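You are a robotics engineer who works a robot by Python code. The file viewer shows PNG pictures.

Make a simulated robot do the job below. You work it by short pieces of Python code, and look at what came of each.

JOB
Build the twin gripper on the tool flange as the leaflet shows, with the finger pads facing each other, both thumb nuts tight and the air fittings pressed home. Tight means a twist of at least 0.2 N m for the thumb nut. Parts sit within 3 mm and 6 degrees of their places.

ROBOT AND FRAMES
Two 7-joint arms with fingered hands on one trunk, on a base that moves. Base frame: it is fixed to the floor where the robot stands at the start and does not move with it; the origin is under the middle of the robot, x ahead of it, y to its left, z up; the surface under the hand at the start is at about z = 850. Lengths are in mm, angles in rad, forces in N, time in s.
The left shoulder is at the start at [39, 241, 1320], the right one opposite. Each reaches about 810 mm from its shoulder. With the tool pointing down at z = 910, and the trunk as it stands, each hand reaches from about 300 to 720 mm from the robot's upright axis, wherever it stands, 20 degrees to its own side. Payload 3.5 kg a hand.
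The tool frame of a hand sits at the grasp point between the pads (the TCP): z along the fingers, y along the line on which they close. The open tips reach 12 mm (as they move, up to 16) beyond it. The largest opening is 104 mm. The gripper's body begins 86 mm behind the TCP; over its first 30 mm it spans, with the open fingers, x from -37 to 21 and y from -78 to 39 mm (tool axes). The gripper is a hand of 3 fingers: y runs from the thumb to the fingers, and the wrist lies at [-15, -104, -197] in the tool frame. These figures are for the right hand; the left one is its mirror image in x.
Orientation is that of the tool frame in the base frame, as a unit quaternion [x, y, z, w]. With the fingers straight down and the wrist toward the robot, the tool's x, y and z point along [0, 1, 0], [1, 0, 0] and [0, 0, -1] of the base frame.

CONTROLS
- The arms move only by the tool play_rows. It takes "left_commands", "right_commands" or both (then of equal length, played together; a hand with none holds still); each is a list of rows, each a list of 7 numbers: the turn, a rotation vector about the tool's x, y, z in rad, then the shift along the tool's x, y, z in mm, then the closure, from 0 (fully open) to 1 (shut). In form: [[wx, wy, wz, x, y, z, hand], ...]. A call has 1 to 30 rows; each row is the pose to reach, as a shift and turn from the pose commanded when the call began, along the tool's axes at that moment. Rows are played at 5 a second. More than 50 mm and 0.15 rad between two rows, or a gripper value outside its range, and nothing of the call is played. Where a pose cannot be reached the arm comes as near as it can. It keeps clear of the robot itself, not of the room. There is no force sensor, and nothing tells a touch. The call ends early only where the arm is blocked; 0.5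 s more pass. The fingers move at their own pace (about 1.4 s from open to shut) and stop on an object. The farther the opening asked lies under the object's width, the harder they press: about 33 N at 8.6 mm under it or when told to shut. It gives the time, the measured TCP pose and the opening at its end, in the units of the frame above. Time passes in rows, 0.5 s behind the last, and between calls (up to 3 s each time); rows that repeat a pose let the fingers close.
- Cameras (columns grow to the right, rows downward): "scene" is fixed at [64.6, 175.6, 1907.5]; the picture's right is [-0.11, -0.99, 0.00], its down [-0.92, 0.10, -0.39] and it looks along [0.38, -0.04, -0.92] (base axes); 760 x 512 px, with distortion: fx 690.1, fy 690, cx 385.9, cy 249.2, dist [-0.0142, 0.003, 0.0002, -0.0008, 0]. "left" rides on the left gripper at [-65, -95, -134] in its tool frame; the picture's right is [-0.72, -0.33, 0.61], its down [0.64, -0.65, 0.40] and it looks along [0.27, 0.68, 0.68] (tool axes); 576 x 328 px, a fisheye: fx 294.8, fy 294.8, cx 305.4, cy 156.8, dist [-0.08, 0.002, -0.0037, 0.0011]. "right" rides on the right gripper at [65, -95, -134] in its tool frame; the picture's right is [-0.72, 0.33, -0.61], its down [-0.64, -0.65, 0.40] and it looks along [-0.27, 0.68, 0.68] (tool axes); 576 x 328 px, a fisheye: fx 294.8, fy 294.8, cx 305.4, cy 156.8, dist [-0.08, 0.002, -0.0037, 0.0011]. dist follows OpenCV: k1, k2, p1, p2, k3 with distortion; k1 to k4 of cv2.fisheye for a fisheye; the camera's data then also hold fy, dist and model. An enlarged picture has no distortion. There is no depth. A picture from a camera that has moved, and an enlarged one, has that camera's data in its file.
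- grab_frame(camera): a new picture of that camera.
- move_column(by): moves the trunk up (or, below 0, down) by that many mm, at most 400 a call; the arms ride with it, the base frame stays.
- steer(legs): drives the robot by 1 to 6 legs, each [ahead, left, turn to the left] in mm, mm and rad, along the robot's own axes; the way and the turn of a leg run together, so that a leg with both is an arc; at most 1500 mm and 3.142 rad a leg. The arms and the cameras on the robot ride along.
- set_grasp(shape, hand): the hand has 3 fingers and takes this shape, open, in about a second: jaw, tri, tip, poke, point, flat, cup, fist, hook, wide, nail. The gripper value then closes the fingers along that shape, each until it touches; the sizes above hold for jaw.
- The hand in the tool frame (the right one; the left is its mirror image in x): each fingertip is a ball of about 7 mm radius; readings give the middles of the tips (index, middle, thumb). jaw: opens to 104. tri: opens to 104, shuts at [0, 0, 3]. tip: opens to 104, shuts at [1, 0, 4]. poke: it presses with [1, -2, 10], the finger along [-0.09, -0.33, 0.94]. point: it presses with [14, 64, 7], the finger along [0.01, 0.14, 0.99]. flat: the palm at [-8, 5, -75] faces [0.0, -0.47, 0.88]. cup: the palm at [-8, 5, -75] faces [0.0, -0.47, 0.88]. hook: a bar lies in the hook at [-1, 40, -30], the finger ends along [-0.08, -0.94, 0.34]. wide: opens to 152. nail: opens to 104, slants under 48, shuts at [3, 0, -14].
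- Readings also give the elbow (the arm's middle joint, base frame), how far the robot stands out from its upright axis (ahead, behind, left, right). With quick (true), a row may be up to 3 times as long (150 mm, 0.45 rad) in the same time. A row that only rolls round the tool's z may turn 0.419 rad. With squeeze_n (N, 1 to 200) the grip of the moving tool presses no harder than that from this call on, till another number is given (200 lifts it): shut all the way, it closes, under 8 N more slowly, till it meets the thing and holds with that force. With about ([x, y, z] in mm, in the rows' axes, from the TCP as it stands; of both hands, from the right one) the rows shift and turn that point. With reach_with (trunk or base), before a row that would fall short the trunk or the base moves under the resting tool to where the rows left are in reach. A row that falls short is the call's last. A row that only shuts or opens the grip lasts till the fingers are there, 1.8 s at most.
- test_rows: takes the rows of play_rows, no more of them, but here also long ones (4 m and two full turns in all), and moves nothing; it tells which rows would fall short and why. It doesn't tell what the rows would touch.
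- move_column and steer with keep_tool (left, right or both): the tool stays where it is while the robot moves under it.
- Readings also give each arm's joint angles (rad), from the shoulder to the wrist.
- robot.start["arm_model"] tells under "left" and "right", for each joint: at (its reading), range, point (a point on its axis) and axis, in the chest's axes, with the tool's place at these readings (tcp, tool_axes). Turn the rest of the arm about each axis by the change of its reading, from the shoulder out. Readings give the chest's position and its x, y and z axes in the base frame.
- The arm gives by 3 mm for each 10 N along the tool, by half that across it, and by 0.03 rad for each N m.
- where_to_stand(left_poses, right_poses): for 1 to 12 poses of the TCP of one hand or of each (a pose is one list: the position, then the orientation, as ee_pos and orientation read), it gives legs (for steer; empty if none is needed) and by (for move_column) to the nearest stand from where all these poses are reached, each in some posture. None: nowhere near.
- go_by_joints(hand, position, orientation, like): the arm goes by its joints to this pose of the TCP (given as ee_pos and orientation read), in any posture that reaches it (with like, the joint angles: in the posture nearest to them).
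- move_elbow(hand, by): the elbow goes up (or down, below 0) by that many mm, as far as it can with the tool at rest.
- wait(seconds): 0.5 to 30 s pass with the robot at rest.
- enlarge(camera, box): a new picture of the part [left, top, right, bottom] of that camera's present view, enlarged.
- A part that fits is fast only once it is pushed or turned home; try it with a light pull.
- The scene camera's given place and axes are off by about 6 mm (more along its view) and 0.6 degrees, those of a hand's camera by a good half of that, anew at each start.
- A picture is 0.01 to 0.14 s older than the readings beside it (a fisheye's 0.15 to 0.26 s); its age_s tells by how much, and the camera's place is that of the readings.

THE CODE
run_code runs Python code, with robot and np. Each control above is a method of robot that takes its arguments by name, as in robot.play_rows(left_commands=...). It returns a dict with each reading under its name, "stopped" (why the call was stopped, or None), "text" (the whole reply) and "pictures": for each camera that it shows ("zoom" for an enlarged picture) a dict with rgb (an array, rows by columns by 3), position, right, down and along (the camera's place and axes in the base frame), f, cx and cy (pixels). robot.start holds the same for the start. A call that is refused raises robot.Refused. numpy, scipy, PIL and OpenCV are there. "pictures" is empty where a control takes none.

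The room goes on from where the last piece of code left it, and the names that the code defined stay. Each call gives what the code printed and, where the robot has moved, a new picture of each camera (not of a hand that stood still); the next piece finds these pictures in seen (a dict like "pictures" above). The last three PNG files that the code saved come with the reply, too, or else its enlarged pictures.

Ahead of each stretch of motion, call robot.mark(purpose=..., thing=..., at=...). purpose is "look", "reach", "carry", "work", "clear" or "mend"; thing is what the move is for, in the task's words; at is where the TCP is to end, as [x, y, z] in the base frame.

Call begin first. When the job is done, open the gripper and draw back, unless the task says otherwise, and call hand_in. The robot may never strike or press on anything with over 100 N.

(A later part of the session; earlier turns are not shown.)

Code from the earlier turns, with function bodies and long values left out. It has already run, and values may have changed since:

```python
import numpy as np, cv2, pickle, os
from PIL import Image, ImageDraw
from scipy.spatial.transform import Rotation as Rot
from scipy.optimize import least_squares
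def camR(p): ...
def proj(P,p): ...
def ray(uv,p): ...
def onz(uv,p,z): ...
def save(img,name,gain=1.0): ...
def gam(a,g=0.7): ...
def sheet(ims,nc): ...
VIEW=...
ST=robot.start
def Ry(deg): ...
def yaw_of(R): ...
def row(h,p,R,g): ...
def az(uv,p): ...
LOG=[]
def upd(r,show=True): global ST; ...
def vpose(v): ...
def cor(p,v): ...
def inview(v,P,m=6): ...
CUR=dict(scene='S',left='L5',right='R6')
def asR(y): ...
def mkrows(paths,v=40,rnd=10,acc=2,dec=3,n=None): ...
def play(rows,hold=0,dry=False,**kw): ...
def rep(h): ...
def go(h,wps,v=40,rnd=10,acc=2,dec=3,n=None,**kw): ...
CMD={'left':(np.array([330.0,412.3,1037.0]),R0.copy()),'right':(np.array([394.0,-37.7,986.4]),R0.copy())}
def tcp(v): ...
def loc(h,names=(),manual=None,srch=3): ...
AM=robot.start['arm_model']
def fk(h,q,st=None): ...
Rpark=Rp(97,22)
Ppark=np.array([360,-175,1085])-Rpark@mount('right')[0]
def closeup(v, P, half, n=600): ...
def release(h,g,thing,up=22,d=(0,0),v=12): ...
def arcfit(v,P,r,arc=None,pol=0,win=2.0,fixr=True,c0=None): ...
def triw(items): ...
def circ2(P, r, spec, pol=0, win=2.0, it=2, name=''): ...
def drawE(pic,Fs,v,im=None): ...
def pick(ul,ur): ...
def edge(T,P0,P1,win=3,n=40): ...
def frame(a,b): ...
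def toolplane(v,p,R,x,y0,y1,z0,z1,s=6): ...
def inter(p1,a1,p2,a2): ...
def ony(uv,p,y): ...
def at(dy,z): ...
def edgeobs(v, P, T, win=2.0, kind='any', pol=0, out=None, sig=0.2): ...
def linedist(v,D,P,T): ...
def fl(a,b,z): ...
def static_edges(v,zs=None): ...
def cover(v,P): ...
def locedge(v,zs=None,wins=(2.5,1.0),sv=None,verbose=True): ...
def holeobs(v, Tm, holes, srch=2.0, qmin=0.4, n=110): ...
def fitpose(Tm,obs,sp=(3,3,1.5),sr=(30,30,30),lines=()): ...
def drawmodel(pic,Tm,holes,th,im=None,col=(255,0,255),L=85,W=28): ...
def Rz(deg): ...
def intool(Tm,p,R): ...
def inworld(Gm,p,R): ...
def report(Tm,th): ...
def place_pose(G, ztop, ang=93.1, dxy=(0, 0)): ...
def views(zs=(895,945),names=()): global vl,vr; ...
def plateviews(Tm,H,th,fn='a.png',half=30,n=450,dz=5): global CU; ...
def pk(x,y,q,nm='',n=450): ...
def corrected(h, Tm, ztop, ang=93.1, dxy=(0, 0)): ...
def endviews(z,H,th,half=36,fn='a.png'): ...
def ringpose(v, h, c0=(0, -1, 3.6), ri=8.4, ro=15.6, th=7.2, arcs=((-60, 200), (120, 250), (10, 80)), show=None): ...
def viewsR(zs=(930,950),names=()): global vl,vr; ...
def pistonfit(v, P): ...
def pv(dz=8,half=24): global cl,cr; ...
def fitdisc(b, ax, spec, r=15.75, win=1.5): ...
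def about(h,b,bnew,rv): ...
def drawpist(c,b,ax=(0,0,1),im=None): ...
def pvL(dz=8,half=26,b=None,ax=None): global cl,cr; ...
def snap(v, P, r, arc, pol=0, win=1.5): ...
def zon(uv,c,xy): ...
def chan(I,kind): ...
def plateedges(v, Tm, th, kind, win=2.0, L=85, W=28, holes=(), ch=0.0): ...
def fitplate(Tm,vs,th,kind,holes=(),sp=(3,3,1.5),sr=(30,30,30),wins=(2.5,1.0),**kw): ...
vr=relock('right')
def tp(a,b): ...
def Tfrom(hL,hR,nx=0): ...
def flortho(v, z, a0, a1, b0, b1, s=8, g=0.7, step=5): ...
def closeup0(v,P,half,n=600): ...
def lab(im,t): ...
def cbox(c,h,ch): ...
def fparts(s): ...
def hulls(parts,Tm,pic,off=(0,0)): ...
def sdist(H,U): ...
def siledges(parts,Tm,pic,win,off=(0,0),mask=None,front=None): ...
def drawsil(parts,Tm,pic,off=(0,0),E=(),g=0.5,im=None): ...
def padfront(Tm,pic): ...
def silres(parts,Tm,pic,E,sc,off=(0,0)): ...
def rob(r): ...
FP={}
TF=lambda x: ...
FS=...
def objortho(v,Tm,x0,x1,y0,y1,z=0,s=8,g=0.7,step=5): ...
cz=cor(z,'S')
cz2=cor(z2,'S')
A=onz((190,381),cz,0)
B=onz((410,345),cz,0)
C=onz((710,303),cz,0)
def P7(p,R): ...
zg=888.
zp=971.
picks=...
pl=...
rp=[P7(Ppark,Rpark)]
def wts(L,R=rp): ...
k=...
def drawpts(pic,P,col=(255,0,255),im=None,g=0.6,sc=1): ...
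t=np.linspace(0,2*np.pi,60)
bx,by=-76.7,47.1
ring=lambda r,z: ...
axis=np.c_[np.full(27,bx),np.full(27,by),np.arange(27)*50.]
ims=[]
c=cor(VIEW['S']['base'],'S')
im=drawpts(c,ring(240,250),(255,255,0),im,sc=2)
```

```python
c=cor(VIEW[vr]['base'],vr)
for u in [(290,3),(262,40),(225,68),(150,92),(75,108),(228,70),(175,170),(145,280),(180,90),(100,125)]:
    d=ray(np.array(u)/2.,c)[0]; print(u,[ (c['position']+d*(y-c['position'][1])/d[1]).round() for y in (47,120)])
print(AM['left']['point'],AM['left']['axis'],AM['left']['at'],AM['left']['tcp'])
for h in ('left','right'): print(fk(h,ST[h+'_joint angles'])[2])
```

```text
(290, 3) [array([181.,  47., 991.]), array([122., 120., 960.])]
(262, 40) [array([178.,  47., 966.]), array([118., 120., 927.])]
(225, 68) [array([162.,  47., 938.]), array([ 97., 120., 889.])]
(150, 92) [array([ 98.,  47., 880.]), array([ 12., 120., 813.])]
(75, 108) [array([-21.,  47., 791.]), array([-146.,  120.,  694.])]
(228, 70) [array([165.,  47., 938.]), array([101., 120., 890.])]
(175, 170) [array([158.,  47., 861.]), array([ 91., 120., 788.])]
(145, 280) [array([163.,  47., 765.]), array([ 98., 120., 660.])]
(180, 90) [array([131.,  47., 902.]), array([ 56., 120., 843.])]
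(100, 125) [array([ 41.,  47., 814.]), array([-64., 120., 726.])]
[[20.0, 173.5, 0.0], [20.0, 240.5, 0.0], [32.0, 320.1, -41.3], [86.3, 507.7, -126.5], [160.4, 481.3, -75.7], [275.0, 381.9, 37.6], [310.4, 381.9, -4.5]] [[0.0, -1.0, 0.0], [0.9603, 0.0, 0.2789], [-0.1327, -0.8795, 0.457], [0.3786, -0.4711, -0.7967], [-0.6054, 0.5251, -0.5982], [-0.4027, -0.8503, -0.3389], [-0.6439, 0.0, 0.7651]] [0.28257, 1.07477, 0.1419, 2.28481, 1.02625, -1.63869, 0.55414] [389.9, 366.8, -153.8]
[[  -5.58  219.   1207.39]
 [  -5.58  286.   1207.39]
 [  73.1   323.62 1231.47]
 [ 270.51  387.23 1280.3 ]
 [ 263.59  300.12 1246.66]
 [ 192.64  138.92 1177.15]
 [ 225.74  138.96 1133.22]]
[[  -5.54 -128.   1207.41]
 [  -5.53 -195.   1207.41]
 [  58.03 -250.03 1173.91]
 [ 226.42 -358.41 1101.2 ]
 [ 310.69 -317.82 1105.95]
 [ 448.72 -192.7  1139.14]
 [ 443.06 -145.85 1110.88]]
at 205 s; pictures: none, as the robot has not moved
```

```python
def swivel(S,E,W,side=1):
    u=(W-S)/np.linalg.norm(W-S); dn=np.array([0,0,-1.]); dn-=u*(u@dn); dn/=np.linalg.norm(dn); o=np.cross(dn,u)*-side; e=E-S
    return np.degrees(np.arctan2(e@o,e@dn))
last=None
for L in LOG:
    q=L['left_joint angles']; p,R,J=fk('left',q,L)
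    if last is None or np.linalg.norm(p-last)>45:
        print(L['time'],'tcp',p.round(),'yaw %.0f'%yaw_of(R),'d %.0f'%np.linalg.norm(J[5]-J[1]),'sw %.0f'%swivel(J[1],J[3],J[5]),'elb',J[3].round(),np.round(q,2),L['chest position'][2]); last=p
r=robot.test_rows(left_commands=[row('left',np.array([418,418,888.]),Ry(64),0.7)]); print(r.keys()); print(r['text'])
```

```text
1.4 tcp [ 330.  412. 1147.] yaw -0 d 294 sw 55 elb [  28.  553. 1190.] [ 0.28  1.08  0.14  2.28  1.03 -1.64  0.55] 1321.3
3.4 tcp [ 329.  412. 1038.] yaw -0 d 272 sw 61 elb [  24.  567. 1099.] [ 0.15  1.16  0.3   2.37  1.09 -1.57  0.61] 1212.0
6.9 tcp [271. 412. 901.] yaw -23 d 282 sw 58 elb [ -86.  510. 1021.] [-0.4   0.79  0.52  2.33  1.06 -1.27 -0.14] 1211.9
33.3 tcp [298.  77. 908.] yaw -23 d 283 sw 31 elb [130. 350. 946.] [ 0.55  0.29 -0.92  2.33  0.16 -1.78  0.67] 1211.2
40.5 tcp [268. 376. 877.] yaw -23 d 271 sw 64 elb [ -84.  519. 1032.] [-0.43  0.85  0.34  2.38  0.92 -1.14  0.01] 1211.7
46.8 tcp [263. 168. 910.] yaw -50 d 241 sw 54 elb [  86.  489. 1004.] [ 0.46  0.79 -0.68  2.49  0.76 -1.39  0.28] 1211.4
54.6 tcp [637. 403. 899.] yaw 12 d 563 sw 41 elb [ 252.  390. 1094.] [ 1.19  0.4  -0.58  0.73  0.52 -1.04  0.29] 1211.4
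61.6 tcp [281. 122. 899.] yaw -20 d 254 sw 41 elb [120. 408. 963.] [ 0.55  0.49 -0.96  2.44  0.22 -1.74  0.82] 1211.4
67.8 tcp [343. 140. 934.] yaw -14 d 287 sw 41 elb [156. 397. 980.] [ 0.68  0.44 -0.8   2.31  0.35 -1.8   0.79] 1211.4
70.7 tcp [468. 312. 916.] yaw -87 d 512 sw 51 elb [ 203.  455. 1073.] [ 1.03  0.65 -0.63  1.19  1.52 -1.58 -1.23] 1211.3
76.9 tcp [468. 313. 870.] yaw -87 d 522 sw 39 elb [ 200.  428. 1038.] [ 0.91  0.52 -0.42  1.12  1.31 -1.63 -1.34] 1210.7
81.5 tcp [280. 122. 974.] yaw 4 d 243 sw 81 elb [ 271.  392. 1147.] [ 1.48  0.45 -1.55  2.48  0.79 -1.96  1.93] 1210.9
86.8 tcp [284. 121. 888.] yaw 3 d 275 sw 99 elb [ 286.  358. 1171.] [ 1.61  0.32 -2.05  2.36  0.62 -1.74  2.19] 1211.9
93.2 tcp [474. 222. 891.] yaw -90 d 512 sw 102 elb [ 250.  444. 1172.] [ 1.58  0.64 -1.8   1.2   2.26 -0.99 -1.31] 1210.1
100.0 tcp [ 280.  120. 1002.] yaw 3 d 239 sw 113 elb [ 266.  373. 1307.] [ 2.07  0.38 -1.93  2.5   1.08 -1.53  2.22] 1211.6
104.5 tcp [281. 120. 923.] yaw 3 d 255 sw 114 elb [ 285.  350. 1255.] [ 1.9   0.3  -2.14  2.44  0.79 -1.52  2.34] 1211.4
110.2 tcp [570. 394. 879.] yaw -0 d 512 sw 118 elb [ 230.  474. 1203.] [ 1.74  0.75 -2.14  1.19  1.42 -0.55  0.66] 1209.9
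117.4 tcp [283. 149. 941.] yaw -48 d 244 sw 105 elb [ 206.  501. 1229.] [ 1.87  0.87 -2.06  2.48  0.76 -0.86  1.07] 1208.5
125.4 tcp [346. 299. 978.] yaw -60 d 340 sw 102 elb [  36.  586. 1202.] [ 1.86  1.52 -2.09  2.1   2.46 -0.45 -1.24] 1211.4
156.1 tcp [338. 391. 902.] yaw -20 d 315 sw 103 elb [  28.  588. 1198.] [ 1.79  1.54 -2.09  2.2   0.96 -0.65  0.57] 1211.9
162.8 tcp [282. 153. 966.] yaw -54 d 262 sw 103 elb [ 193.  512. 1239.] [ 1.91  0.93 -1.98  2.41  1.15 -0.78  0.72] 1209.2
171.9 tcp [479. 132. 886.] yaw -87 d 512 sw 97 elb [ 271.  397. 1160.] [ 1.53  0.47 -1.74  1.19  2.1  -0.89 -1.06] 1212.5
180.2 tcp [283. 121. 970.] yaw 4 d 245 sw 105 elb [ 281.  372. 1250.] [ 1.88  0.38 -1.9   2.48  0.93 -1.67  2.2 ] 1209.6
189.5 tcp [483.  46. 896.] yaw -87 d 530 sw 97 elb [ 289.  330. 1162.] [ 1.56  0.24 -1.75  1.05  2.09 -0.87 -0.95] 1211.2
197.1 tcp [284. 121. 981.] yaw 3 d 243 sw 109 elb [ 275.  377. 1276.] [ 1.98  0.39 -1.92  2.48  1.   -1.57  2.2 ] 1207.9
dict_keys(['stopped', 'text', 'every row is in reach', 'left fingertips at the last pose, as now bent (base frame)', 'pictures'])
every row is in reach
left fingertips at the last pose, as now bent (base frame): [[442.0, 448.0, 884.0], [427.0, 456.0, 884.0], [401.0, 383.0, 885.0]]
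at 205 s; pictures: scene
```

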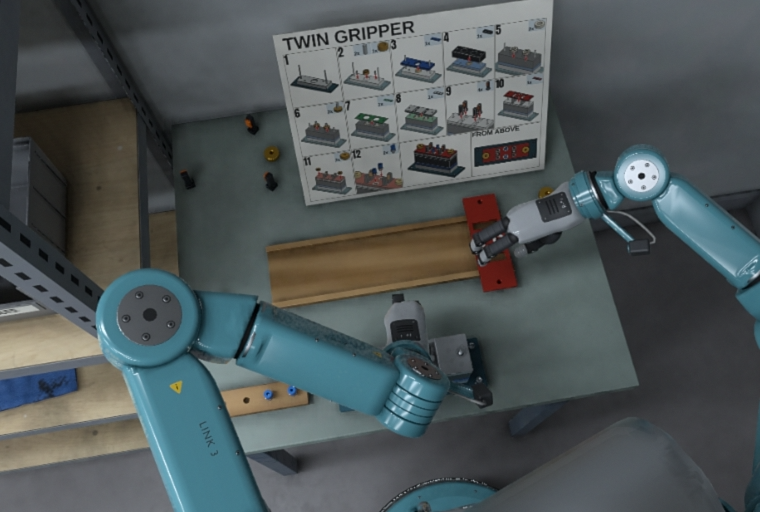

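```python
zt=np.array([-0.85,0,-0.527]); yt=np.array([0,1.,0]); Rpr=np.c_[np.cross(yt,zt),yt,zt]
for y,z in [(47,1000),(47,950),(47,880),(-40,1000),(-40,950)]:
    xs=np.arange(260,-30,-10.)
    r=robot.test_rows(right_commands=[row('right',np.array([x,y,z]),Rpr,1.0) for x in xs]); print(y,z,r['text'][:420].replace('\n',' | ')); print()
```

```text
47 1000 right hand would fall short: row 15, 16, 17, 18, 19, 20, 21, 22, 23, 24, 25, 26, 27, 28, 29 (row 15: the arm would meet the robot's body; short by 4.0 mm and 0.0 rad; no clear posture reaches the last pose from here; it does with the base -71.0 mm ahead and 71.0 to the left and the trunk moved by 150.0; with reach_with the robot looks for a place from which the rows are in reach) | right fingertips at the last pose, as

47 950 right hand would fall short: row 18, 19, 20, 21, 22, 23, 24, 25, 26, 27, 28, 29 (row 18: the arm would meet the robot's body; short by 6.0 mm and 0.0 rad; no clear posture reaches the last pose from here; it does with the base 0.0 mm ahead and 100.0 to the left and the trunk moved by 150.0; with reach_with the robot looks for a place from which the rows are in reach) | right fingertips at the last pose, as now bent (ba

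47 880 right hand would fall short: row 26, 27, 28, 29 (row 26: the arm would meet the robot's body; short by 5.0 mm and 0.0 rad; no clear posture reaches the last pose from here; it does with the base -71.0 mm ahead and 71.0 to the left; with reach_with the robot looks for a place from which the rows are in reach) | right fingertips at the last pose, as now bent (base frame): [[-27.0, 78.0, 886.0], [-18.0, 79.0, 871.0], [-22

-40 1000 right hand would fall short: row 16, 17, 18, 19, 20, 21, 22, 23, 24, 25, 26, 27, 28, 29 (row 16: the arm would meet the robot's body; short by 10.0 mm and 0.0 rad; the last pose is in reach with the trunk moved by 200.0 mm; with reach_with the robot looks for a place from which the rows are in reach) | right fingertips at the last pose, as now bent (base frame): [[-27.0, -9.0, 1006.0], [-18.0, -8.0, 991.0], [-22.0, -75

-40 950 right hand would fall short: row 19, 20, 21, 22, 23, 24, 25, 26, 27, 28, 29 (row 19: the arm would meet the robot's body; short by 11.0 mm and 0.0 rad; the last pose is in reach with the trunk moved by 150.0 mm; with reach_with the robot looks for a place from which the rows are in reach) | right fingertips at the last pose, as now bent (base frame): [[-27.0, -9.0, 956.0], [-18.0, -8.0, 941.0], [-22.0, -75.0, 949.0]]
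at 205 s; pictures: scene
```

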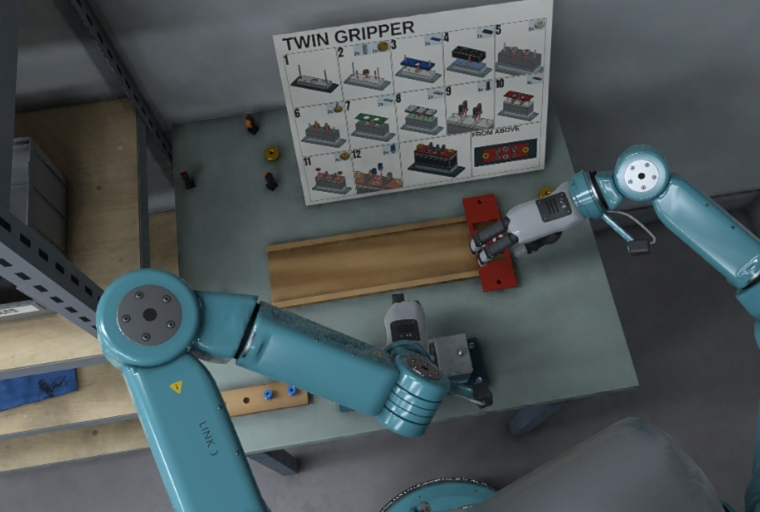

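```python
_,_,J=fk('left',ST['left_joint angles']); LU=np.linalg.norm(J[3]-J[1]); LF=np.linalg.norm(J[5]-J[3]); print(LU,LF)
p_,R_,_=fk('left',ST['left_joint angles']); WOFF=R_.T@(J[5]-p_); print(WOFF)
Rs=Rz(3.0); S0_=np.array([343,501,0.])
BOX=[((0,0,0),(35,35,2000)),((0,0,920),(440,500,950)),((0,0,1190),(440,500,1222)),((405,0,0),(440,35,2000))]
def shelfd(P):
    q=(np.atleast_2d(P)-S0_)@Rs; return np.min([np.linalg.norm(np.maximum(np.maximum(np.array(a)-q,q-np.array(b)),0),axis=1) for a,b in BOX],0)
def armclear(p,R,S,sws=(90,100,118)):
    W=p+R@WOFF; d=np.linalg.norm(W-S); u=(W-S)/d; a=(LU**2-LF**2+d*d)/(2*d); h=np.sqrt(max(LU**2-a*a,0))
    dn=np.array([0,0,-1.]); dn-=u*(u@dn); dn/=np.linalg.norm(dn); o=-np.cross(dn,u); out=[]; t=np.linspace(0,1,25)[:,None]
    for sw in np.radians(sws):
        E=S+a*u+h*(np.cos(sw)*dn+np.sin(sw)*o)
        out.append(min(shelfd(E)[0]-58,shelfd(S+t*(E-S)).min()-45,shelfd(E+t*(W-E)).min()-36,shelfd(W)[0]-55))
    return d,np.round(out)
def shoulder(): return fk('left',ST['left_joint angles'])[2][1]
def checkrows(rows,S=None):
    S=shoulder() if S is None else S
    for p,R,g in rows: d,c=armclear(p,R,S); print(p.round(),'yaw %.0f'%yaw_of(R),'d %.0f'%d,c)
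S2=shoulder()+[25,20,0]
F3=FP['f3']; yw=F3[2]; hv=np.r_[F3[:2],907.]+Ry(yw)@[0,0.95,0]
wps=[((400,165,975),2,0.55),((590,300,950),8,0.75),((662,360,930),12,0.8),((663,440,915),yw,0.8),(hv,yw,0.8)]
keep=CMD['left']; CMD['left']=(keep[0]+[25,20,0],keep[1]); rows=mkrows({'left':wps},v=44,rnd=18,acc=2,dec=4)['left']; CMD['left']=keep
checkrows(rows,S2); print(armclear(np.r_[F3[:2],885.6],Ry(yw),S2))
```

```text
302.96848222235457 279.9320108298196
[  15.07 -104.46 -197.29]
[331. 147. 978.] yaw 0 d 255 [26. 30. 57.]
[363. 155. 977.] yaw 1 d 277 [20. 23. 47.]
[403. 169. 974.] yaw 2 d 308 [18. 18. 39.]
[439. 192. 970.] yaw 3 d 333 [19. 18. 32.]
[474. 217. 965.] yaw 4 d 361 [23. 20. 28.]
[509. 242. 961.] yaw 5 d 391 [25. 22. 26.]
[544. 267. 956.] yaw 7 d 424 [25. 22. 24.]
[578. 292. 951.] yaw 8 d 457 [22. 19. 21.]
[612. 318. 944.] yaw 9 d 491 [19. 17. 21.]
[644. 346. 935.] yaw 11 d 525 [21. 19. 25.]
[661. 380. 926.] yaw 13 d 547 [24. 24. 28.]
[663. 416. 919.] yaw 14 d 555 [23. 22. 24.]
[662. 442. 913.] yaw 15 d 560 [20. 20. 22.]
[660. 458. 909.] yaw 15 d 563 [15. 15. 20.]
[659. 463. 907.] yaw 15 d 563 [13. 14. 18.]
(np.float64(566.8712839459333), array([18., 19., 23.]))
at 205 s; pictures: none, as the robot has not moved
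```

```python
def steer(legs,**kw):
    b0=np.array(ST['robot x, y, heading']); r=robot.steer(legs=legs,**kw); upd(r,False); b1=np.array(r['robot x, y, heading'])
    dR=Rz(np.degrees(b1[2]-b0[2]))
    for h in ('left','right'):
        if kw.get('keep_tool') in (h,'both'): continue
        p,R=CMD[h]; CMD[h]=(np.r_[b1[:2],0]+dR@(p-np.r_[b0[:2],0]),dR@R)
    print('base',b0,'->',b1,r['stopped']); rep('left'); rep('right'); return r
robot.mark(purpose='reach',thing='first finger',at=[658.,463.,886.])
steer([[25.,20.,0.]])
rows=mkrows({'left':wps},v=44,rnd=18,acc=2,dec=4)['left']; play({'left':rows},dry=True); print(shoulder())
```

```text
base [-76.7  47.1  -0. ] -> [-47.9  64.8   0. ] None
t=205.8 left pos [322.  143.3 977.7] err [-2.72  1.23 -1.3 ] rot err mrad [-0.  0. -1.] yaw 0.1 gap 61.4 
   tips [[-8.2, 37.3, 3.6], [8.8, 38.0, 4.0], [0.1, -39.0, 2.8]] elbow [293.8, 407.6, 1278.8] q [1.991, 0.428, -1.965, 2.461, 0.953, -1.503, 2.119] chest [-1.5, 63.9, 1209.6]
t=205.8 right pos [436.7  -5.5 995.3] err [-4.29  1.02  0.29] rot err mrad [ 1.19 -3.2  -1.52] yaw 97.1 gap 50.8 
   tips [[8.7, 32.3, 3.6], [-9.0, 33.3, 3.8], [0.3, -33.8, 3.6]] elbow [252.0, -340.9, 1100.8] q [1.211, 0.653, -1.052, 1.524, 2.046, -1.162, -1.072] chest [-1.5, 63.9, 1209.6]
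15 rows: every row is in reach
[  18.35  304.4  1207.21]
at 206 s; pictures: scene, right, left
```

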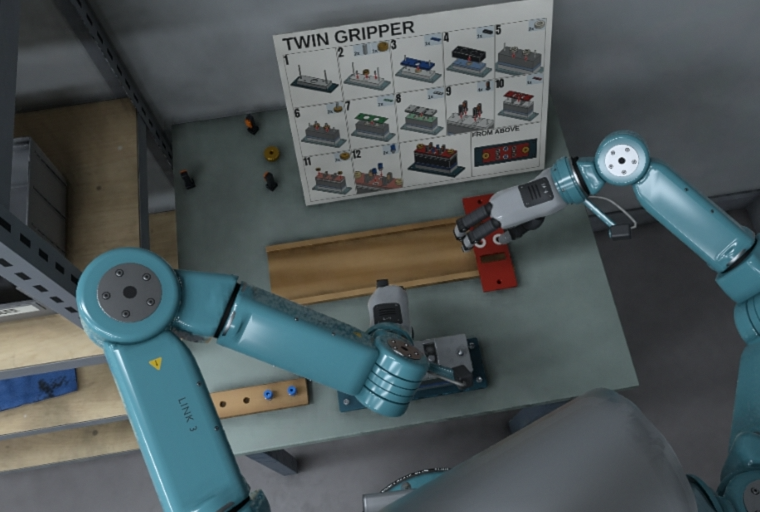

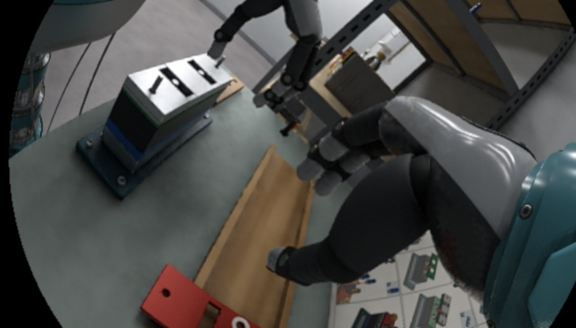

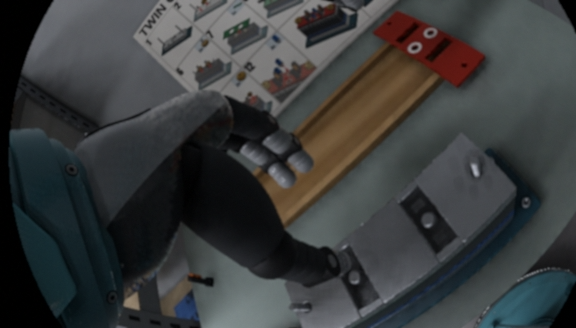

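```python
dR=Rz(-np.degrees(0.001))
CMD['left']=(np.array([296,124,979.])+[24.3,19.2,0],Ry(0)); CMD['right']=(np.array([412.12,-24.71,995.01])+[24.3,19.2,0],dR@CMD['right'][1])
def steer(legs,**kw):
    S=ST; r=robot.steer(legs=legs,**kw); upd(r,False)
    hs=[h for h in ('left','right') if kw.get('keep_tool') not in (h,'both')]
    A=np.array([S['chest position']]*2+[S[h+'_ee_pos'] for h in hs]); B=np.array([r['chest position']]*2+[r[h+'_ee_pos'] for h in hs])
    c0,c1=np.array(S['chest axes'][0]),np.array(r['chest axes'][0]); th=np.arctan2(c1[1],c1[0])-np.arctan2(c0[1],c0[0])
    dR=Rz(np.degrees(th)); t=(B-A@dR.T).mean(0); t[2]=0
    for h in hs: p,R=CMD[h]; CMD[h]=(dR@p+t,dR@R)
    print('turn',th,'chest',r['chest position'],r['stopped']); rep('left'); rep('right'); return r
vr,_=loc('right',('scr3','scr4')); locedge(vr,(947,957))
rows=mkrows({'left':wps},v=44,rnd=18,acc=2,dec=4)['left']; play({'left':rows},hold=1)
vl,_=loc('left',()); p,R=tcp(vl)
def fitfinger(Tm,vs,sp=(3,3,0.3),sr=(1,1,100),wins=(2.5,1.5,0.8),masks={},half=34,n=560,show='a.png',quiet=False):
    parts=fparts(FS); ctr=Tm[0]+Tm[1]@[0,0,21.]; C={v:closeup(v,ctr,half,n) if CUR[VIEW[v]['cam']]==v else closeup0(v,ctr,half,n) for v in vs}; c0,R0_=Tm
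    x=np.zeros(6)
    def T_(x): Rm=Rot.from_rotvec(x[3:]/1000).as_matrix(); return (ctr+x[:3]+Rm@(c0-ctr),Rm@R0_)
    for win in wins:
        ED={v:siledges(parts,T_(x),c,win,mask=masks.get(v)(c) if v in masks else None,front=padfront(T_(x),c)) for v,c in C.items()}
        f=lambda x:np.r_[np.concatenate([0.6*rob(silres(parts,T_(x),C[v],*ED[v])/0.2) for v in vs]),x[:3]/sp,x[3:]/sr]
        q=least_squares(f,x,max_nfev=15); x=q.x
    sd=np.sqrt(np.diag(np.linalg.inv(q.jac.T@q.jac))); T=T_(x)
    if not quiet: print('finger foot',T[0],'pad dir %.1f'%np.degrees(np.arctan2(T[1][1,0],T[1][0,0])),'lean mrad',(T[1][:2,2]*1000).round(),'+-',sd,'n',[sum(len(U) for k,U in ED[v][0]) for v in vs])
    if show: save(sheet([drawsil(parts,T,C[v],E=ED[v][0]) for v in vs],3),show)
    return T
T3=fitfinger(TF(FP['f3']),[vl]); print('in tool',intool(T3,p,R)[0],p)
```

```text
R120 e [-0.45 -0.52  0.09  0.69 -5.1   2.65] tcp [438.14  -5.45 995.98] tcp-cmd [1.72 0.06 0.97] rot [  1.9  -11.16   0.89]
     long1:14:-0.25 short1:1:0.81 long-1:7:-0.03 short-1:10:0.08 stud1:10:0.75 stud1:10:0.10 stud-1:10:0.19 stud-1:10:-0.13
t=209.2 left pos [661.7 461.2 904.8] err [ 2.53 -1.68 -2.2 ] rot err mrad [-0.38  2.8  -0.75] yaw 15.5 gap 22.3 
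   tips [[-8.3, 17.0, 3.8], [8.4, 18.3, 3.5], [0.4, -19.2, 2.5]] elbow [286.7, 447.1, 1177.0] q [1.623, 0.565, -1.934, 0.684, 1.515, -0.688, 0.55] chest [-0.9, 65.1, 1209.1]
finger foot [658.22 463.02 849.99] pad dir 15.2 lean mrad [-0.  0.] +- [ 0.13  0.15  0.26  0.98  0.97 13.18] n [104]
in tool [ 1.56 -1.22 56.25] [660.04 461.75 906.22]
at 209 s; pictures: scene, left, a.png
```

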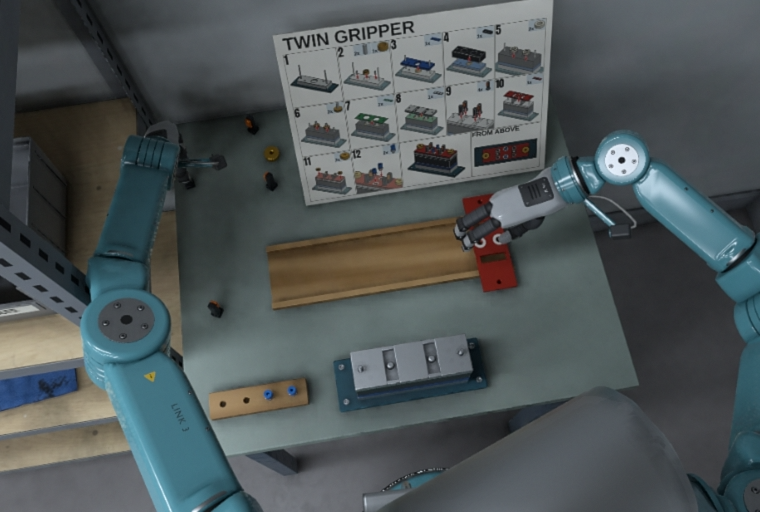

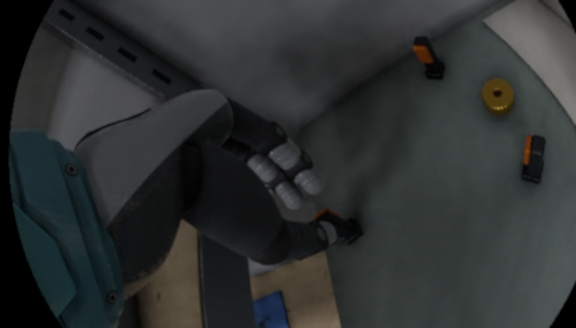

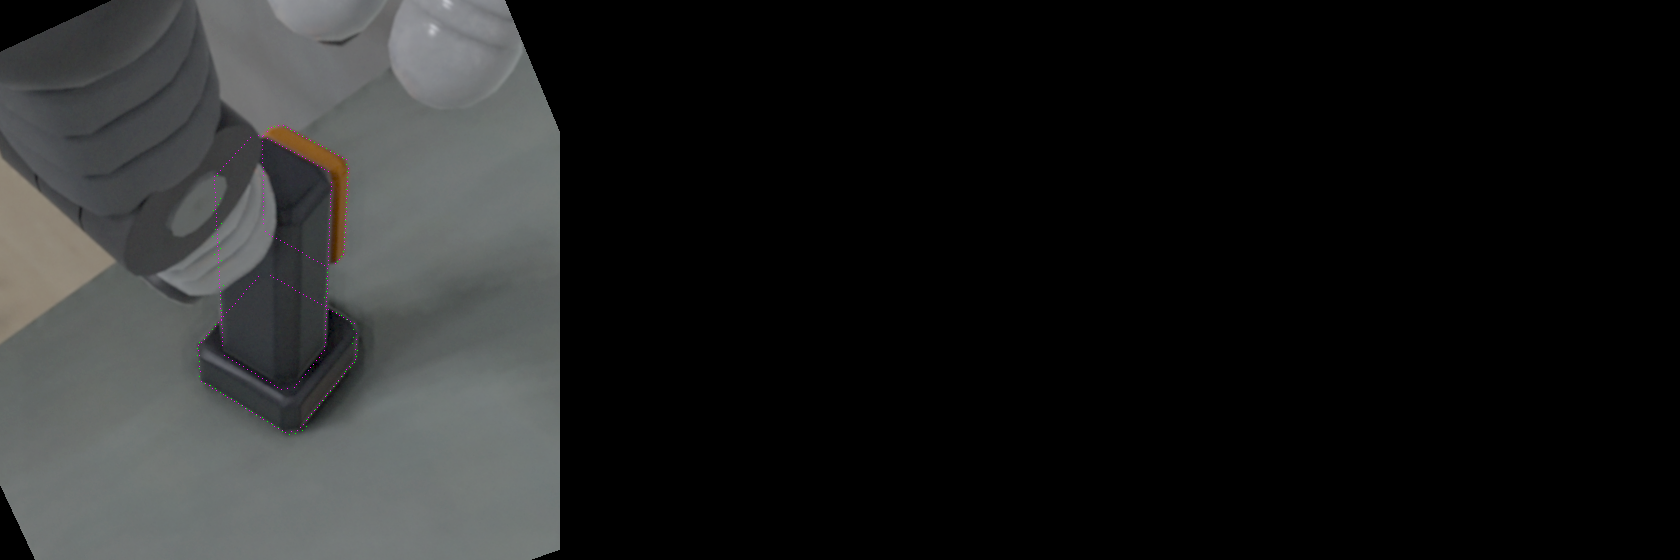

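```python
def regfingers(v,keys,sv=(0.8,0.8,0.8,1.5,1.5,1.5)):
    O=[]
    for k in keys:
        if not inview(v,np.r_[FP[k][:2],870]): continue
        T=fitfinger(TF(FP[k]),[v],sp=(3,3,0.01),show=None); pos,R=vpose(v); m=T[0]+[0,0,18]; O.append((np.r_[FP[k][:2],868.],R.T@(m-pos)/np.linalg.norm(m-pos)))
    def f(e):
        VIEW[v]['e']=e; pos,R=vpose(v); return np.r_[np.ravel([np.cross(R.T@(P-pos),d)/0.3 for P,d in O]),e/sv]
    q=least_squares(f,np.zeros(6)); f(q.x); p,R=tcp(v); print('e',q.x,'rms %.2f'%np.sqrt(np.mean(q.fun[:-6]**2)),'tcp',p,'tcp-cmd',p-CMD['left'][0]); return p,R
p,R=regfingers(vl,('f1','f2','f3'))
T3=fitfinger(TF(FP['f3']),[vl],sp=(3,3,0.01),show=None); print('in tool',intool(T3,p,R)[0])
VW=vl
c1=closeup(vl,np.array([785,480,880.]),70,800); c2=closeup(vl,np.array([785,330,880.]),70,800)
save(sheet([gam(c1['rgb'],0.5),gam(c2['rgb'],0.5)],2),'a.png')
```

```text
finger foot [755.82 349.41 850.  ] pad dir 140.9 lean mrad [ 0. -0.] +- [0.07 0.04 0.01 0.94 0.97 9.31] n [163]
finger foot [638.54 321.35 850.  ] pad dir 46.9 lean mrad [-0.  0.] +- [ 0.06  0.06  0.01  0.96  0.97 12.98] n [98]
finger foot [658.22 463.01 850.  ] pad dir 15.2 lean mrad [-0.  0.] +- [ 0.06  0.07  0.01  0.98  0.97 13.16] n [104]
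e [-0.45 -0.96  0.84 -0.32  0.1  -0.93] rms 0.40 tcp [659.66 460.68 907.03] tcp-cmd [ 0.48 -2.2   0.03]
finger foot [658.18 462.33 850.  ] pad dir 15.1 lean mrad [0. 0.] +- [ 0.06  0.07  0.01  0.98  0.97 13.47] n [104]
in tool [ 1.86 -0.78 57.03]
at 209 s; pictures: a.png
```

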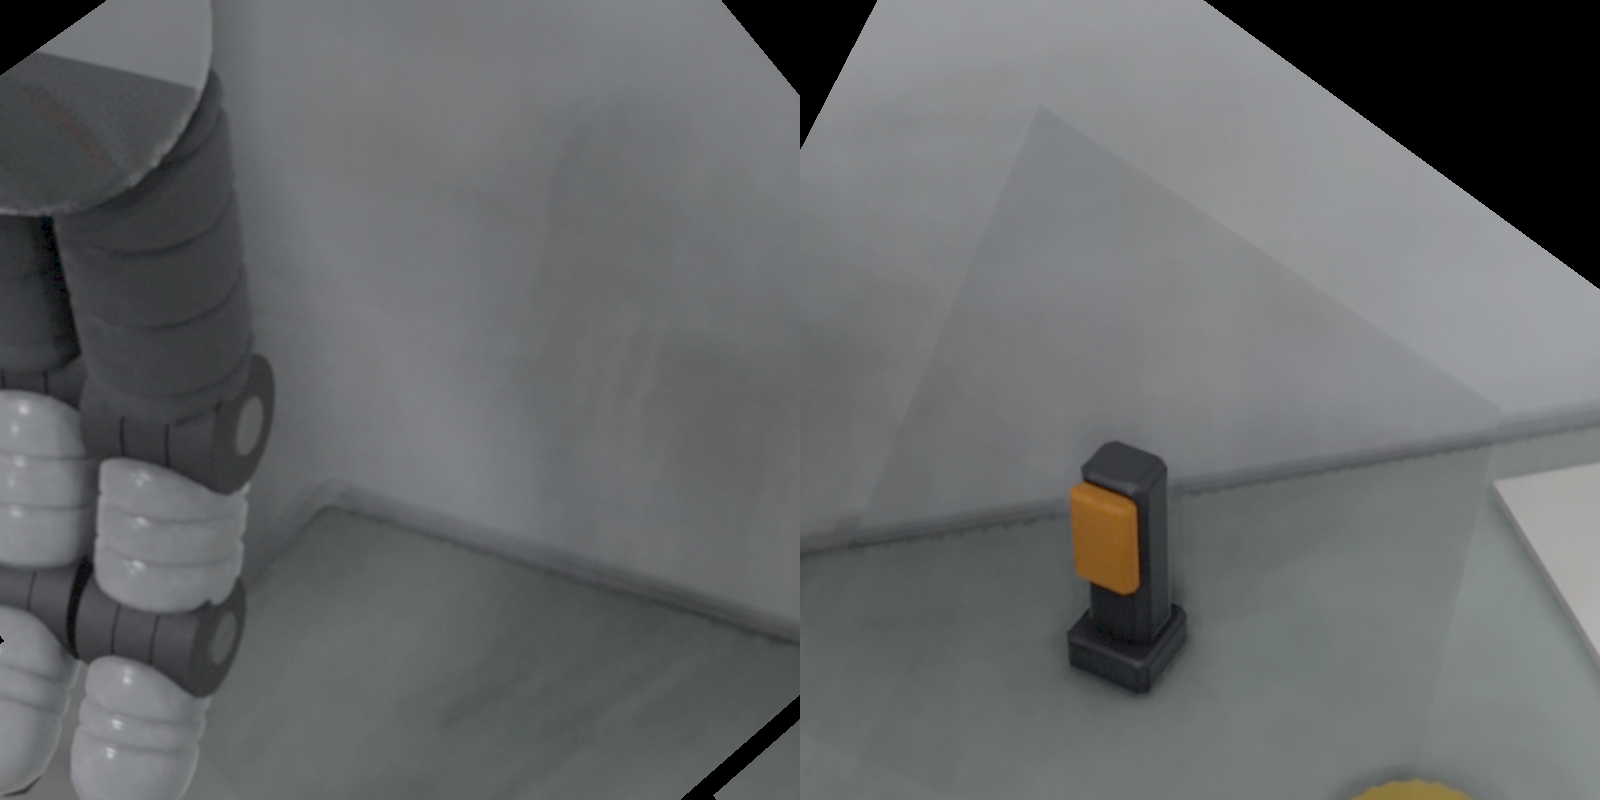

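```python
p0,Rc=CMD['left']; tgt=p0+Rc@np.array([1.75,0.15,21.0])
go('left',[(p0+Rc@np.array([1.6,0.15,6.0]),),(tgt,)],v=8,acc=1.5,dec=2,rnd=2,hold=1)
vl,_=loc('left',()); p,R=regfingers(vl,('f1','f2','f3'))
T3=fitfinger(TF(FP['f3']),[vl],sp=(3,3,0.01)); print('in tool',intool(T3,p,R)[0])
```

```text
t=210.6 left pos [659.5 464.2 886.3] err [ 0.65 -0.4   0.3 ] rot err mrad [-0.38  2.8  -0.75] yaw 15.5 gap 22.4 
   tips [[-8.3, 17.0, 3.8], [8.4, 18.3, 3.5], [0.4, -19.2, 2.5]] elbow [285.6, 441.2, 1166.9] q [1.571, 0.539, -1.911, 0.62, 1.527, -0.656, 0.515] chest [-0.2, 65.1, 1210.3]
finger foot [755.85 348.98 850.  ] pad dir 140.8 lean mrad [ 0. -0.] +- [0.08 0.04 0.01 0.95 0.98 9.88] n [167]
finger foot [639.03 321.05 850.  ] pad dir 46.9 lean mrad [-0.  0.] +- [ 0.07  0.06  0.01  0.96  0.97 12.34] n [106]
finger foot [658.71 462.29 850.  ] pad dir 15.4 lean mrad [-0.  0.] +- [ 0.06  0.07  0.01  0.97  0.97 13.64] n [114]
e [-1.03 -0.57  1.13 -0.08  0.15 -0.61] rms 0.42 tcp [659.03 463.88 886.88] tcp-cmd [ 0.18 -0.72  0.88]
finger foot [658.27 462.3  850.  ] pad dir 15.2 lean mrad [0. 0.] +- [ 0.06  0.07  0.01  0.98  0.97 13.83] n [114]
in tool [-1.42 -1.03 36.88]
at 211 s; pictures: scene, left, a.png
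```

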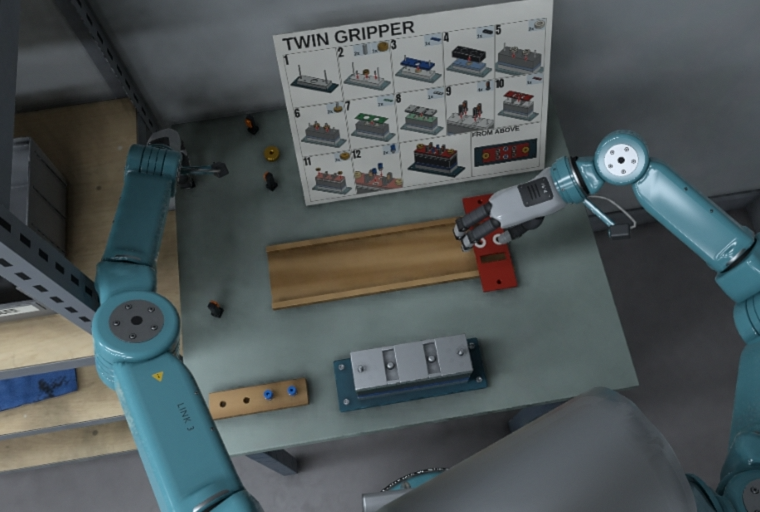

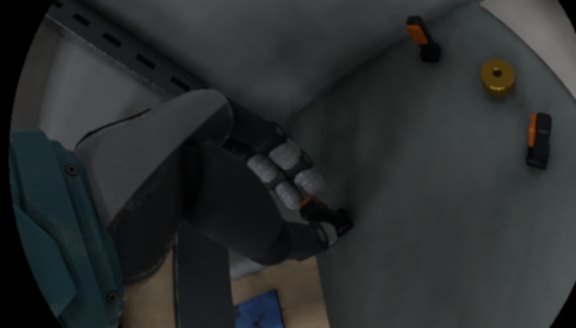

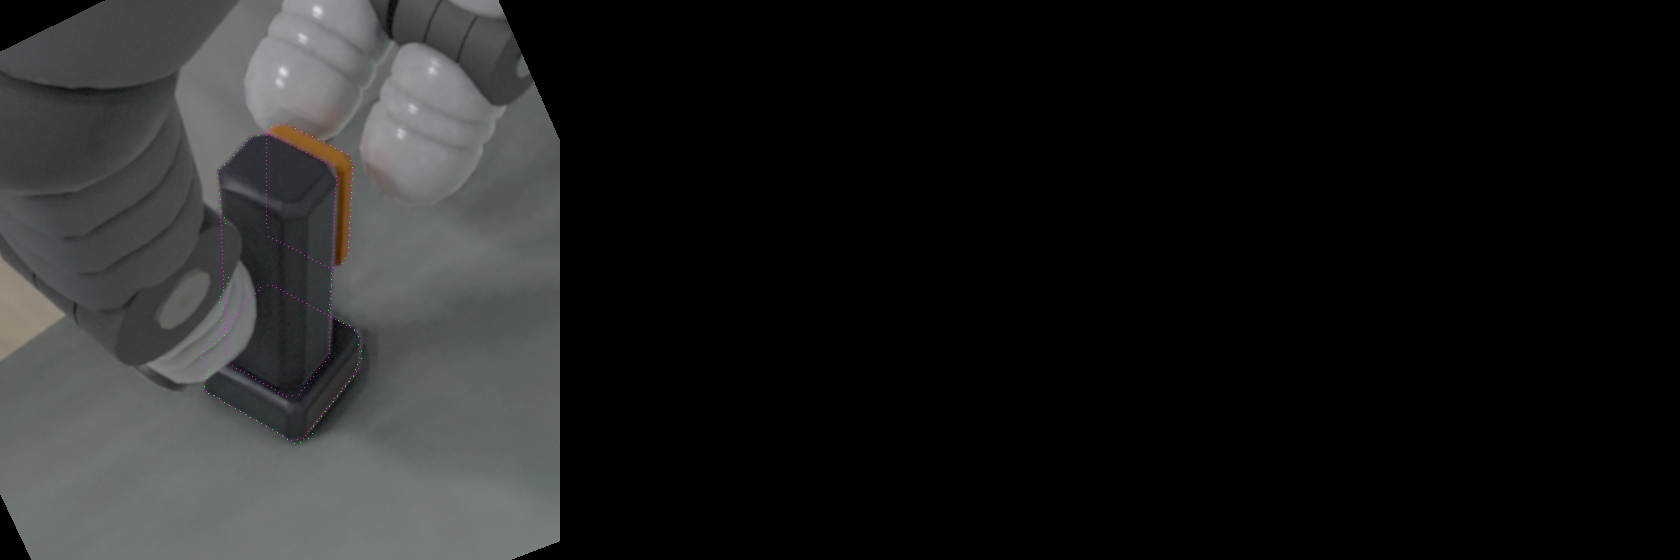

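```python
p0,Rc=CMD['left']; tgt=p0+Rc@np.array([-1.5,0,0.8])
play({'left':[(tgt,Rc,0.86)]},hold=1)
vl,_=loc('left',()); p,R=regfingers(vl,('f1','f2','f3'))
T3=fitfinger(TF(FP['f3']),[vl],sp=(3,3,0.01)); print('in tool',intool(T3,p,R)[0])
```

```text
t=211.4 left pos [660.6 462.1 885.4] err [ 1.35 -1.06  0.2 ] rot err mrad [-0.38  2.8  -0.75] yaw 15.5 gap 17.3 
   tips [[-8.6, 12.9, 3.5], [10.2, 12.6, 1.9], [-1.2, -8.2, 0.9]] elbow [288.0, 436.4, 1162.1] q [1.566, 0.532, -1.908, 0.606, 1.531, -0.654, 0.508] chest [-0.1, 65.1, 1210.3]
finger foot [756.02 348.76 850.  ] pad dir 140.7 lean mrad [ 0. -0.] +- [ 0.08  0.04  0.01  0.95  0.99 10.1 ] n [167]
finger foot [638.99 320.67 850.  ] pad dir 46.9 lean mrad [-0.  0.] +- [ 0.06  0.06  0.01  0.96  0.96 12.55] n [106]
finger foot [659.66 462.83 850.  ] pad dir 13.9 lean mrad [ 0. -0.] +- [ 0.08  0.08  0.01  0.99  0.99 16.98] n [90]
e [-1.13 -0.47  0.62 -0.78 -0.11  0.53] rms 0.69 tcp [659.42 462.91 885.18] tcp-cmd [ 0.16 -0.24 -0.02]
finger foot [658.75 462.53 850.  ] pad dir 14.1 lean mrad [ 0. -0.] +- [ 0.08  0.08  0.01  0.99  0.99 17.15] n [88]
in tool [-0.3  -0.58 35.19]
at 211 s; pictures: scene, left, a.png
```

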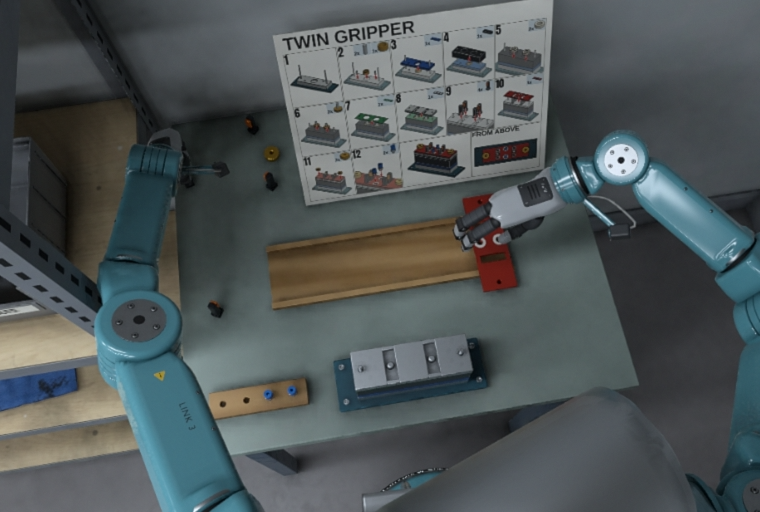

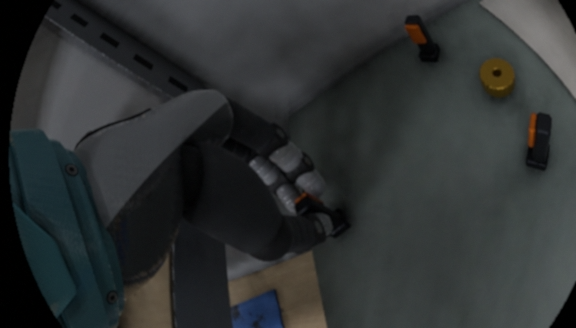

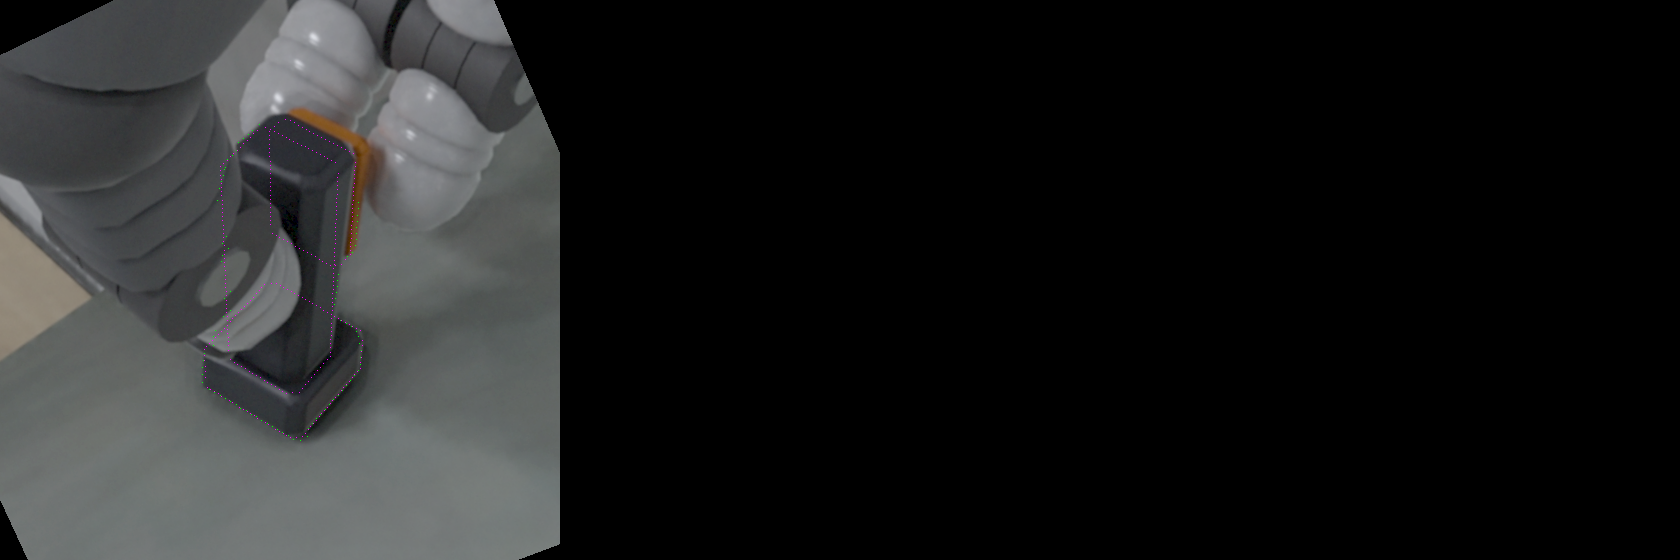

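```python
p0,Rc=CMD['left']
robot.mark(purpose='carry',thing='first finger',at=[271.,91.,969.])
play({'left':[(p0,Rc,0.94),(p0+[0,0,1.5],Rc,0.94),(p0+[0,0,5],Rc,0.94),(p0+[0,-1,11],Rc,0.94),(p0+[0,-2,15],Rc,0.94)]},hold=1,squeeze_n=5)
vl,_=loc('left',()); p,R=regfingers(vl,('f1','f2'))
Gf=(np.array([-0.3,-0.6,35.5]),R.T@Rz(15.2)@Rot.from_euler('y',3,degrees=True).as_matrix())
T3=fitfinger(inworld(Gf,p,R),[vl],sp=(3,3,0.7),sr=(80,80,100),wins=(3,2,1.2,0.8)); Gf=intool(T3,p,R); print('in tool',Gf[0],'axis',Gf[1][:,2]*1000,'pad',Gf[1][:,0]*1000)
```

```text
t=213.2 left pos [662.  462.1 901.1] err [2.75 0.94 0.9 ] rot err mrad [-0.38  2.8  -0.75] yaw 15.5 gap 10.3 
   tips [[-8.0, 11.6, 3.9], [8.5, 12.4, 4.2], [0.3, -11.4, 2.1]] elbow [287.4, 444.1, 1172.4] q [1.602, 0.555, -1.913, 0.66, 1.506, -0.682, 0.541] chest [-0.2, 65.1, 1210.3]
finger foot [755.9  347.67 850.  ] pad dir 140.8 lean mrad [-0. -0.] +- [0.07 0.04 0.01 0.94 0.98 9.42] n [166]
finger foot [638.63 319.71 850.  ] pad dir 47.0 lean mrad [-0.  0.] +- [ 0.06  0.06  0.01  0.96  0.97 12.73] n [100]
e [-0.32  0.25  0.28  0.16 -0.14 -0.05] rms 0.27 tcp [660.38 461.1  899.53] tcp-cmd [ 1.12 -0.06 -0.67]
finger foot [659.69 460.16 864.1 ] pad dir 16.1 lean mrad [57. 29.] +- [ 0.32  0.35  0.55  6.84  6.59 14.28] n [106]
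in tool [-0.77 -0.82 35.44] axis [  14.02   60.29 -998.08] pad [ 12.79 998.09  60.47]
at 213 s; pictures: scene, left, a.png
```

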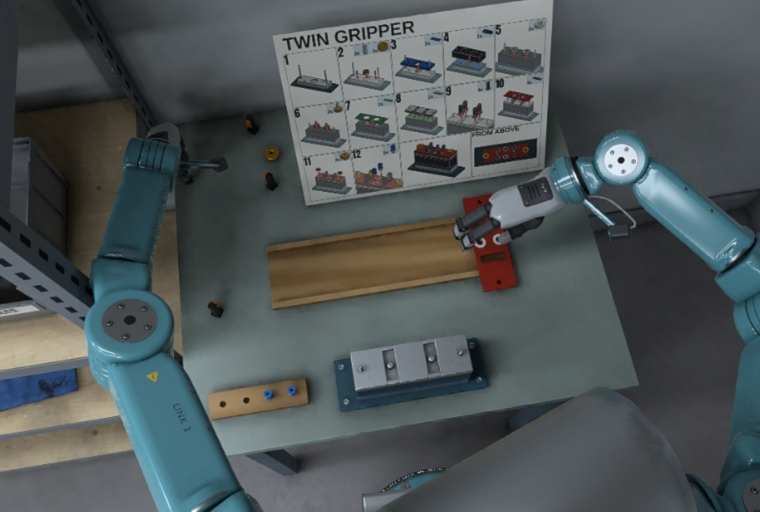

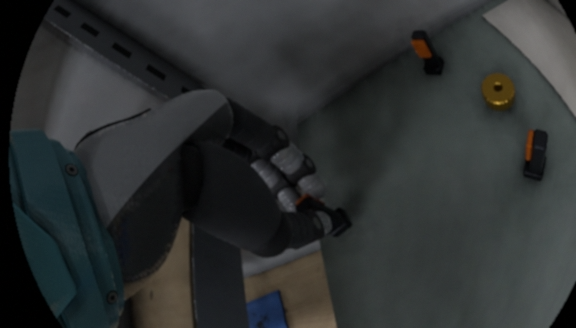

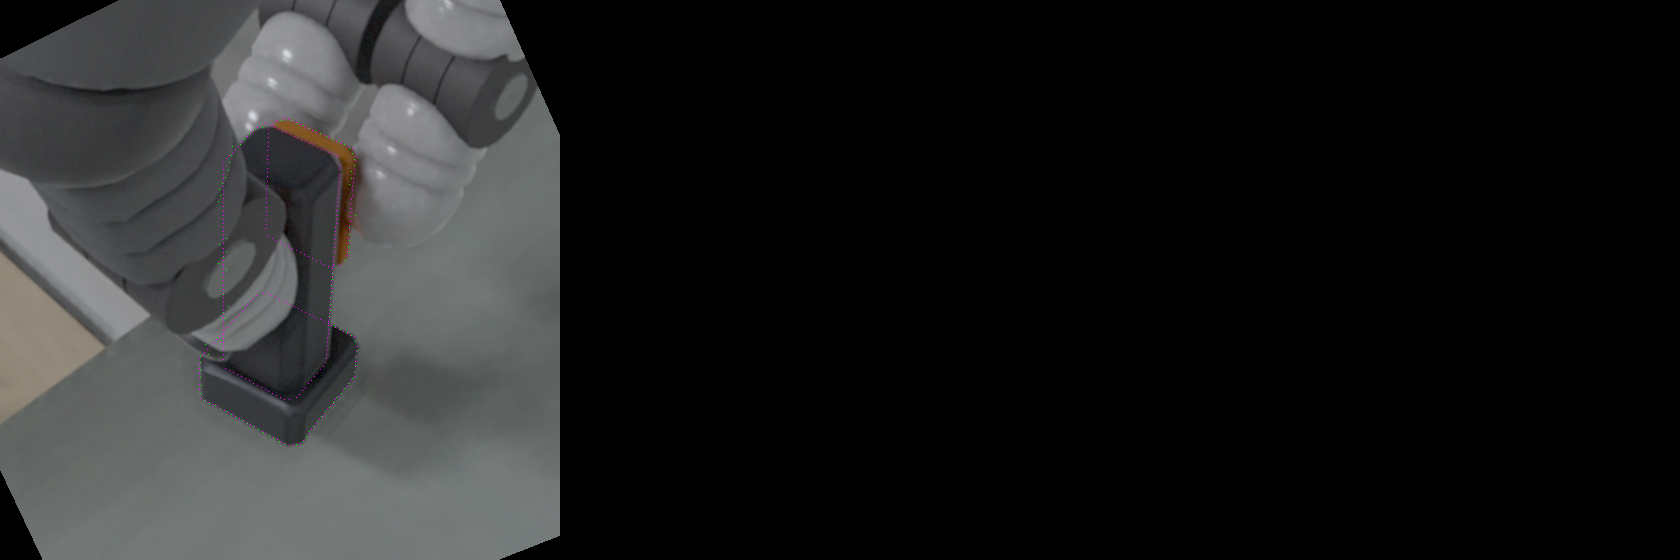

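```python
def fpose(a,b,z): return (fl(float(a),float(b),float(z)),Rz(3.1 if b<0 else 183.1))
def handfor(G,T): R=T[1]@G[1].T; return T[0]-R@G[0],R
pp,RR=handfor(Gf,fpose(-30,-13.4,948.5)); pp=pp+[1.0,0,1.8]; print(pp,yaw_of(RR))
wps=[((662,445,925),),((660,365,945),12),((590,295,962),8),((400,140,992),RR),((315,95,992),RR),(pp,RR)]
rows=mkrows({'left':wps},v=42,rnd=16,acc=2,dec=4)['left']; print(len(rows),min(armclear(p,R,shoulder())[1].min() for p,R,g in rows))
play({'left':rows},hold=1)
vl,_=loc('left',()); locedge(vl,(947,957)); vr,_=loc('right',('scr3','scr4')); locedge(vr,(947,957))
p,R=tcp(vl)
T3=fitfinger(inworld(Gf,p,R),[vl],sp=(3,3,1),sr=(60,60,100),wins=(3,2,1.2,0.8),show=None); G1=intool(T3,p,R); print('in tool',G1[0],'axis',G1[1][:,2]*1000,'pad',G1[1][:,0]*1000)
T3=fitfinger(T3,[vl,vr],sp=(3,3,3),sr=(60,60,100),wins=(3,2,1.2,0.8))
```

```text
[270.31  91.34 985.73] 2.3183204122346077
18 16.0
19 rows: left hand would fall short: row 17, 18, 19 (row 17: the arm would meet the robot's body; short by 14.0 mm and 0.0 rad; the last pose is in reach with the trunk moved by -100.0 mm; with reach_with the robot looks for a place from which the rows are in reach)
Traceback (most recent call last):
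  File "code158", line 6, in <module>
    play({'left':rows},hold=1)
    ~~~~^^^^^^^^^^^^^^^^^^^^^^
RuntimeError: not in reach
at 213 s; pictures: scene
```

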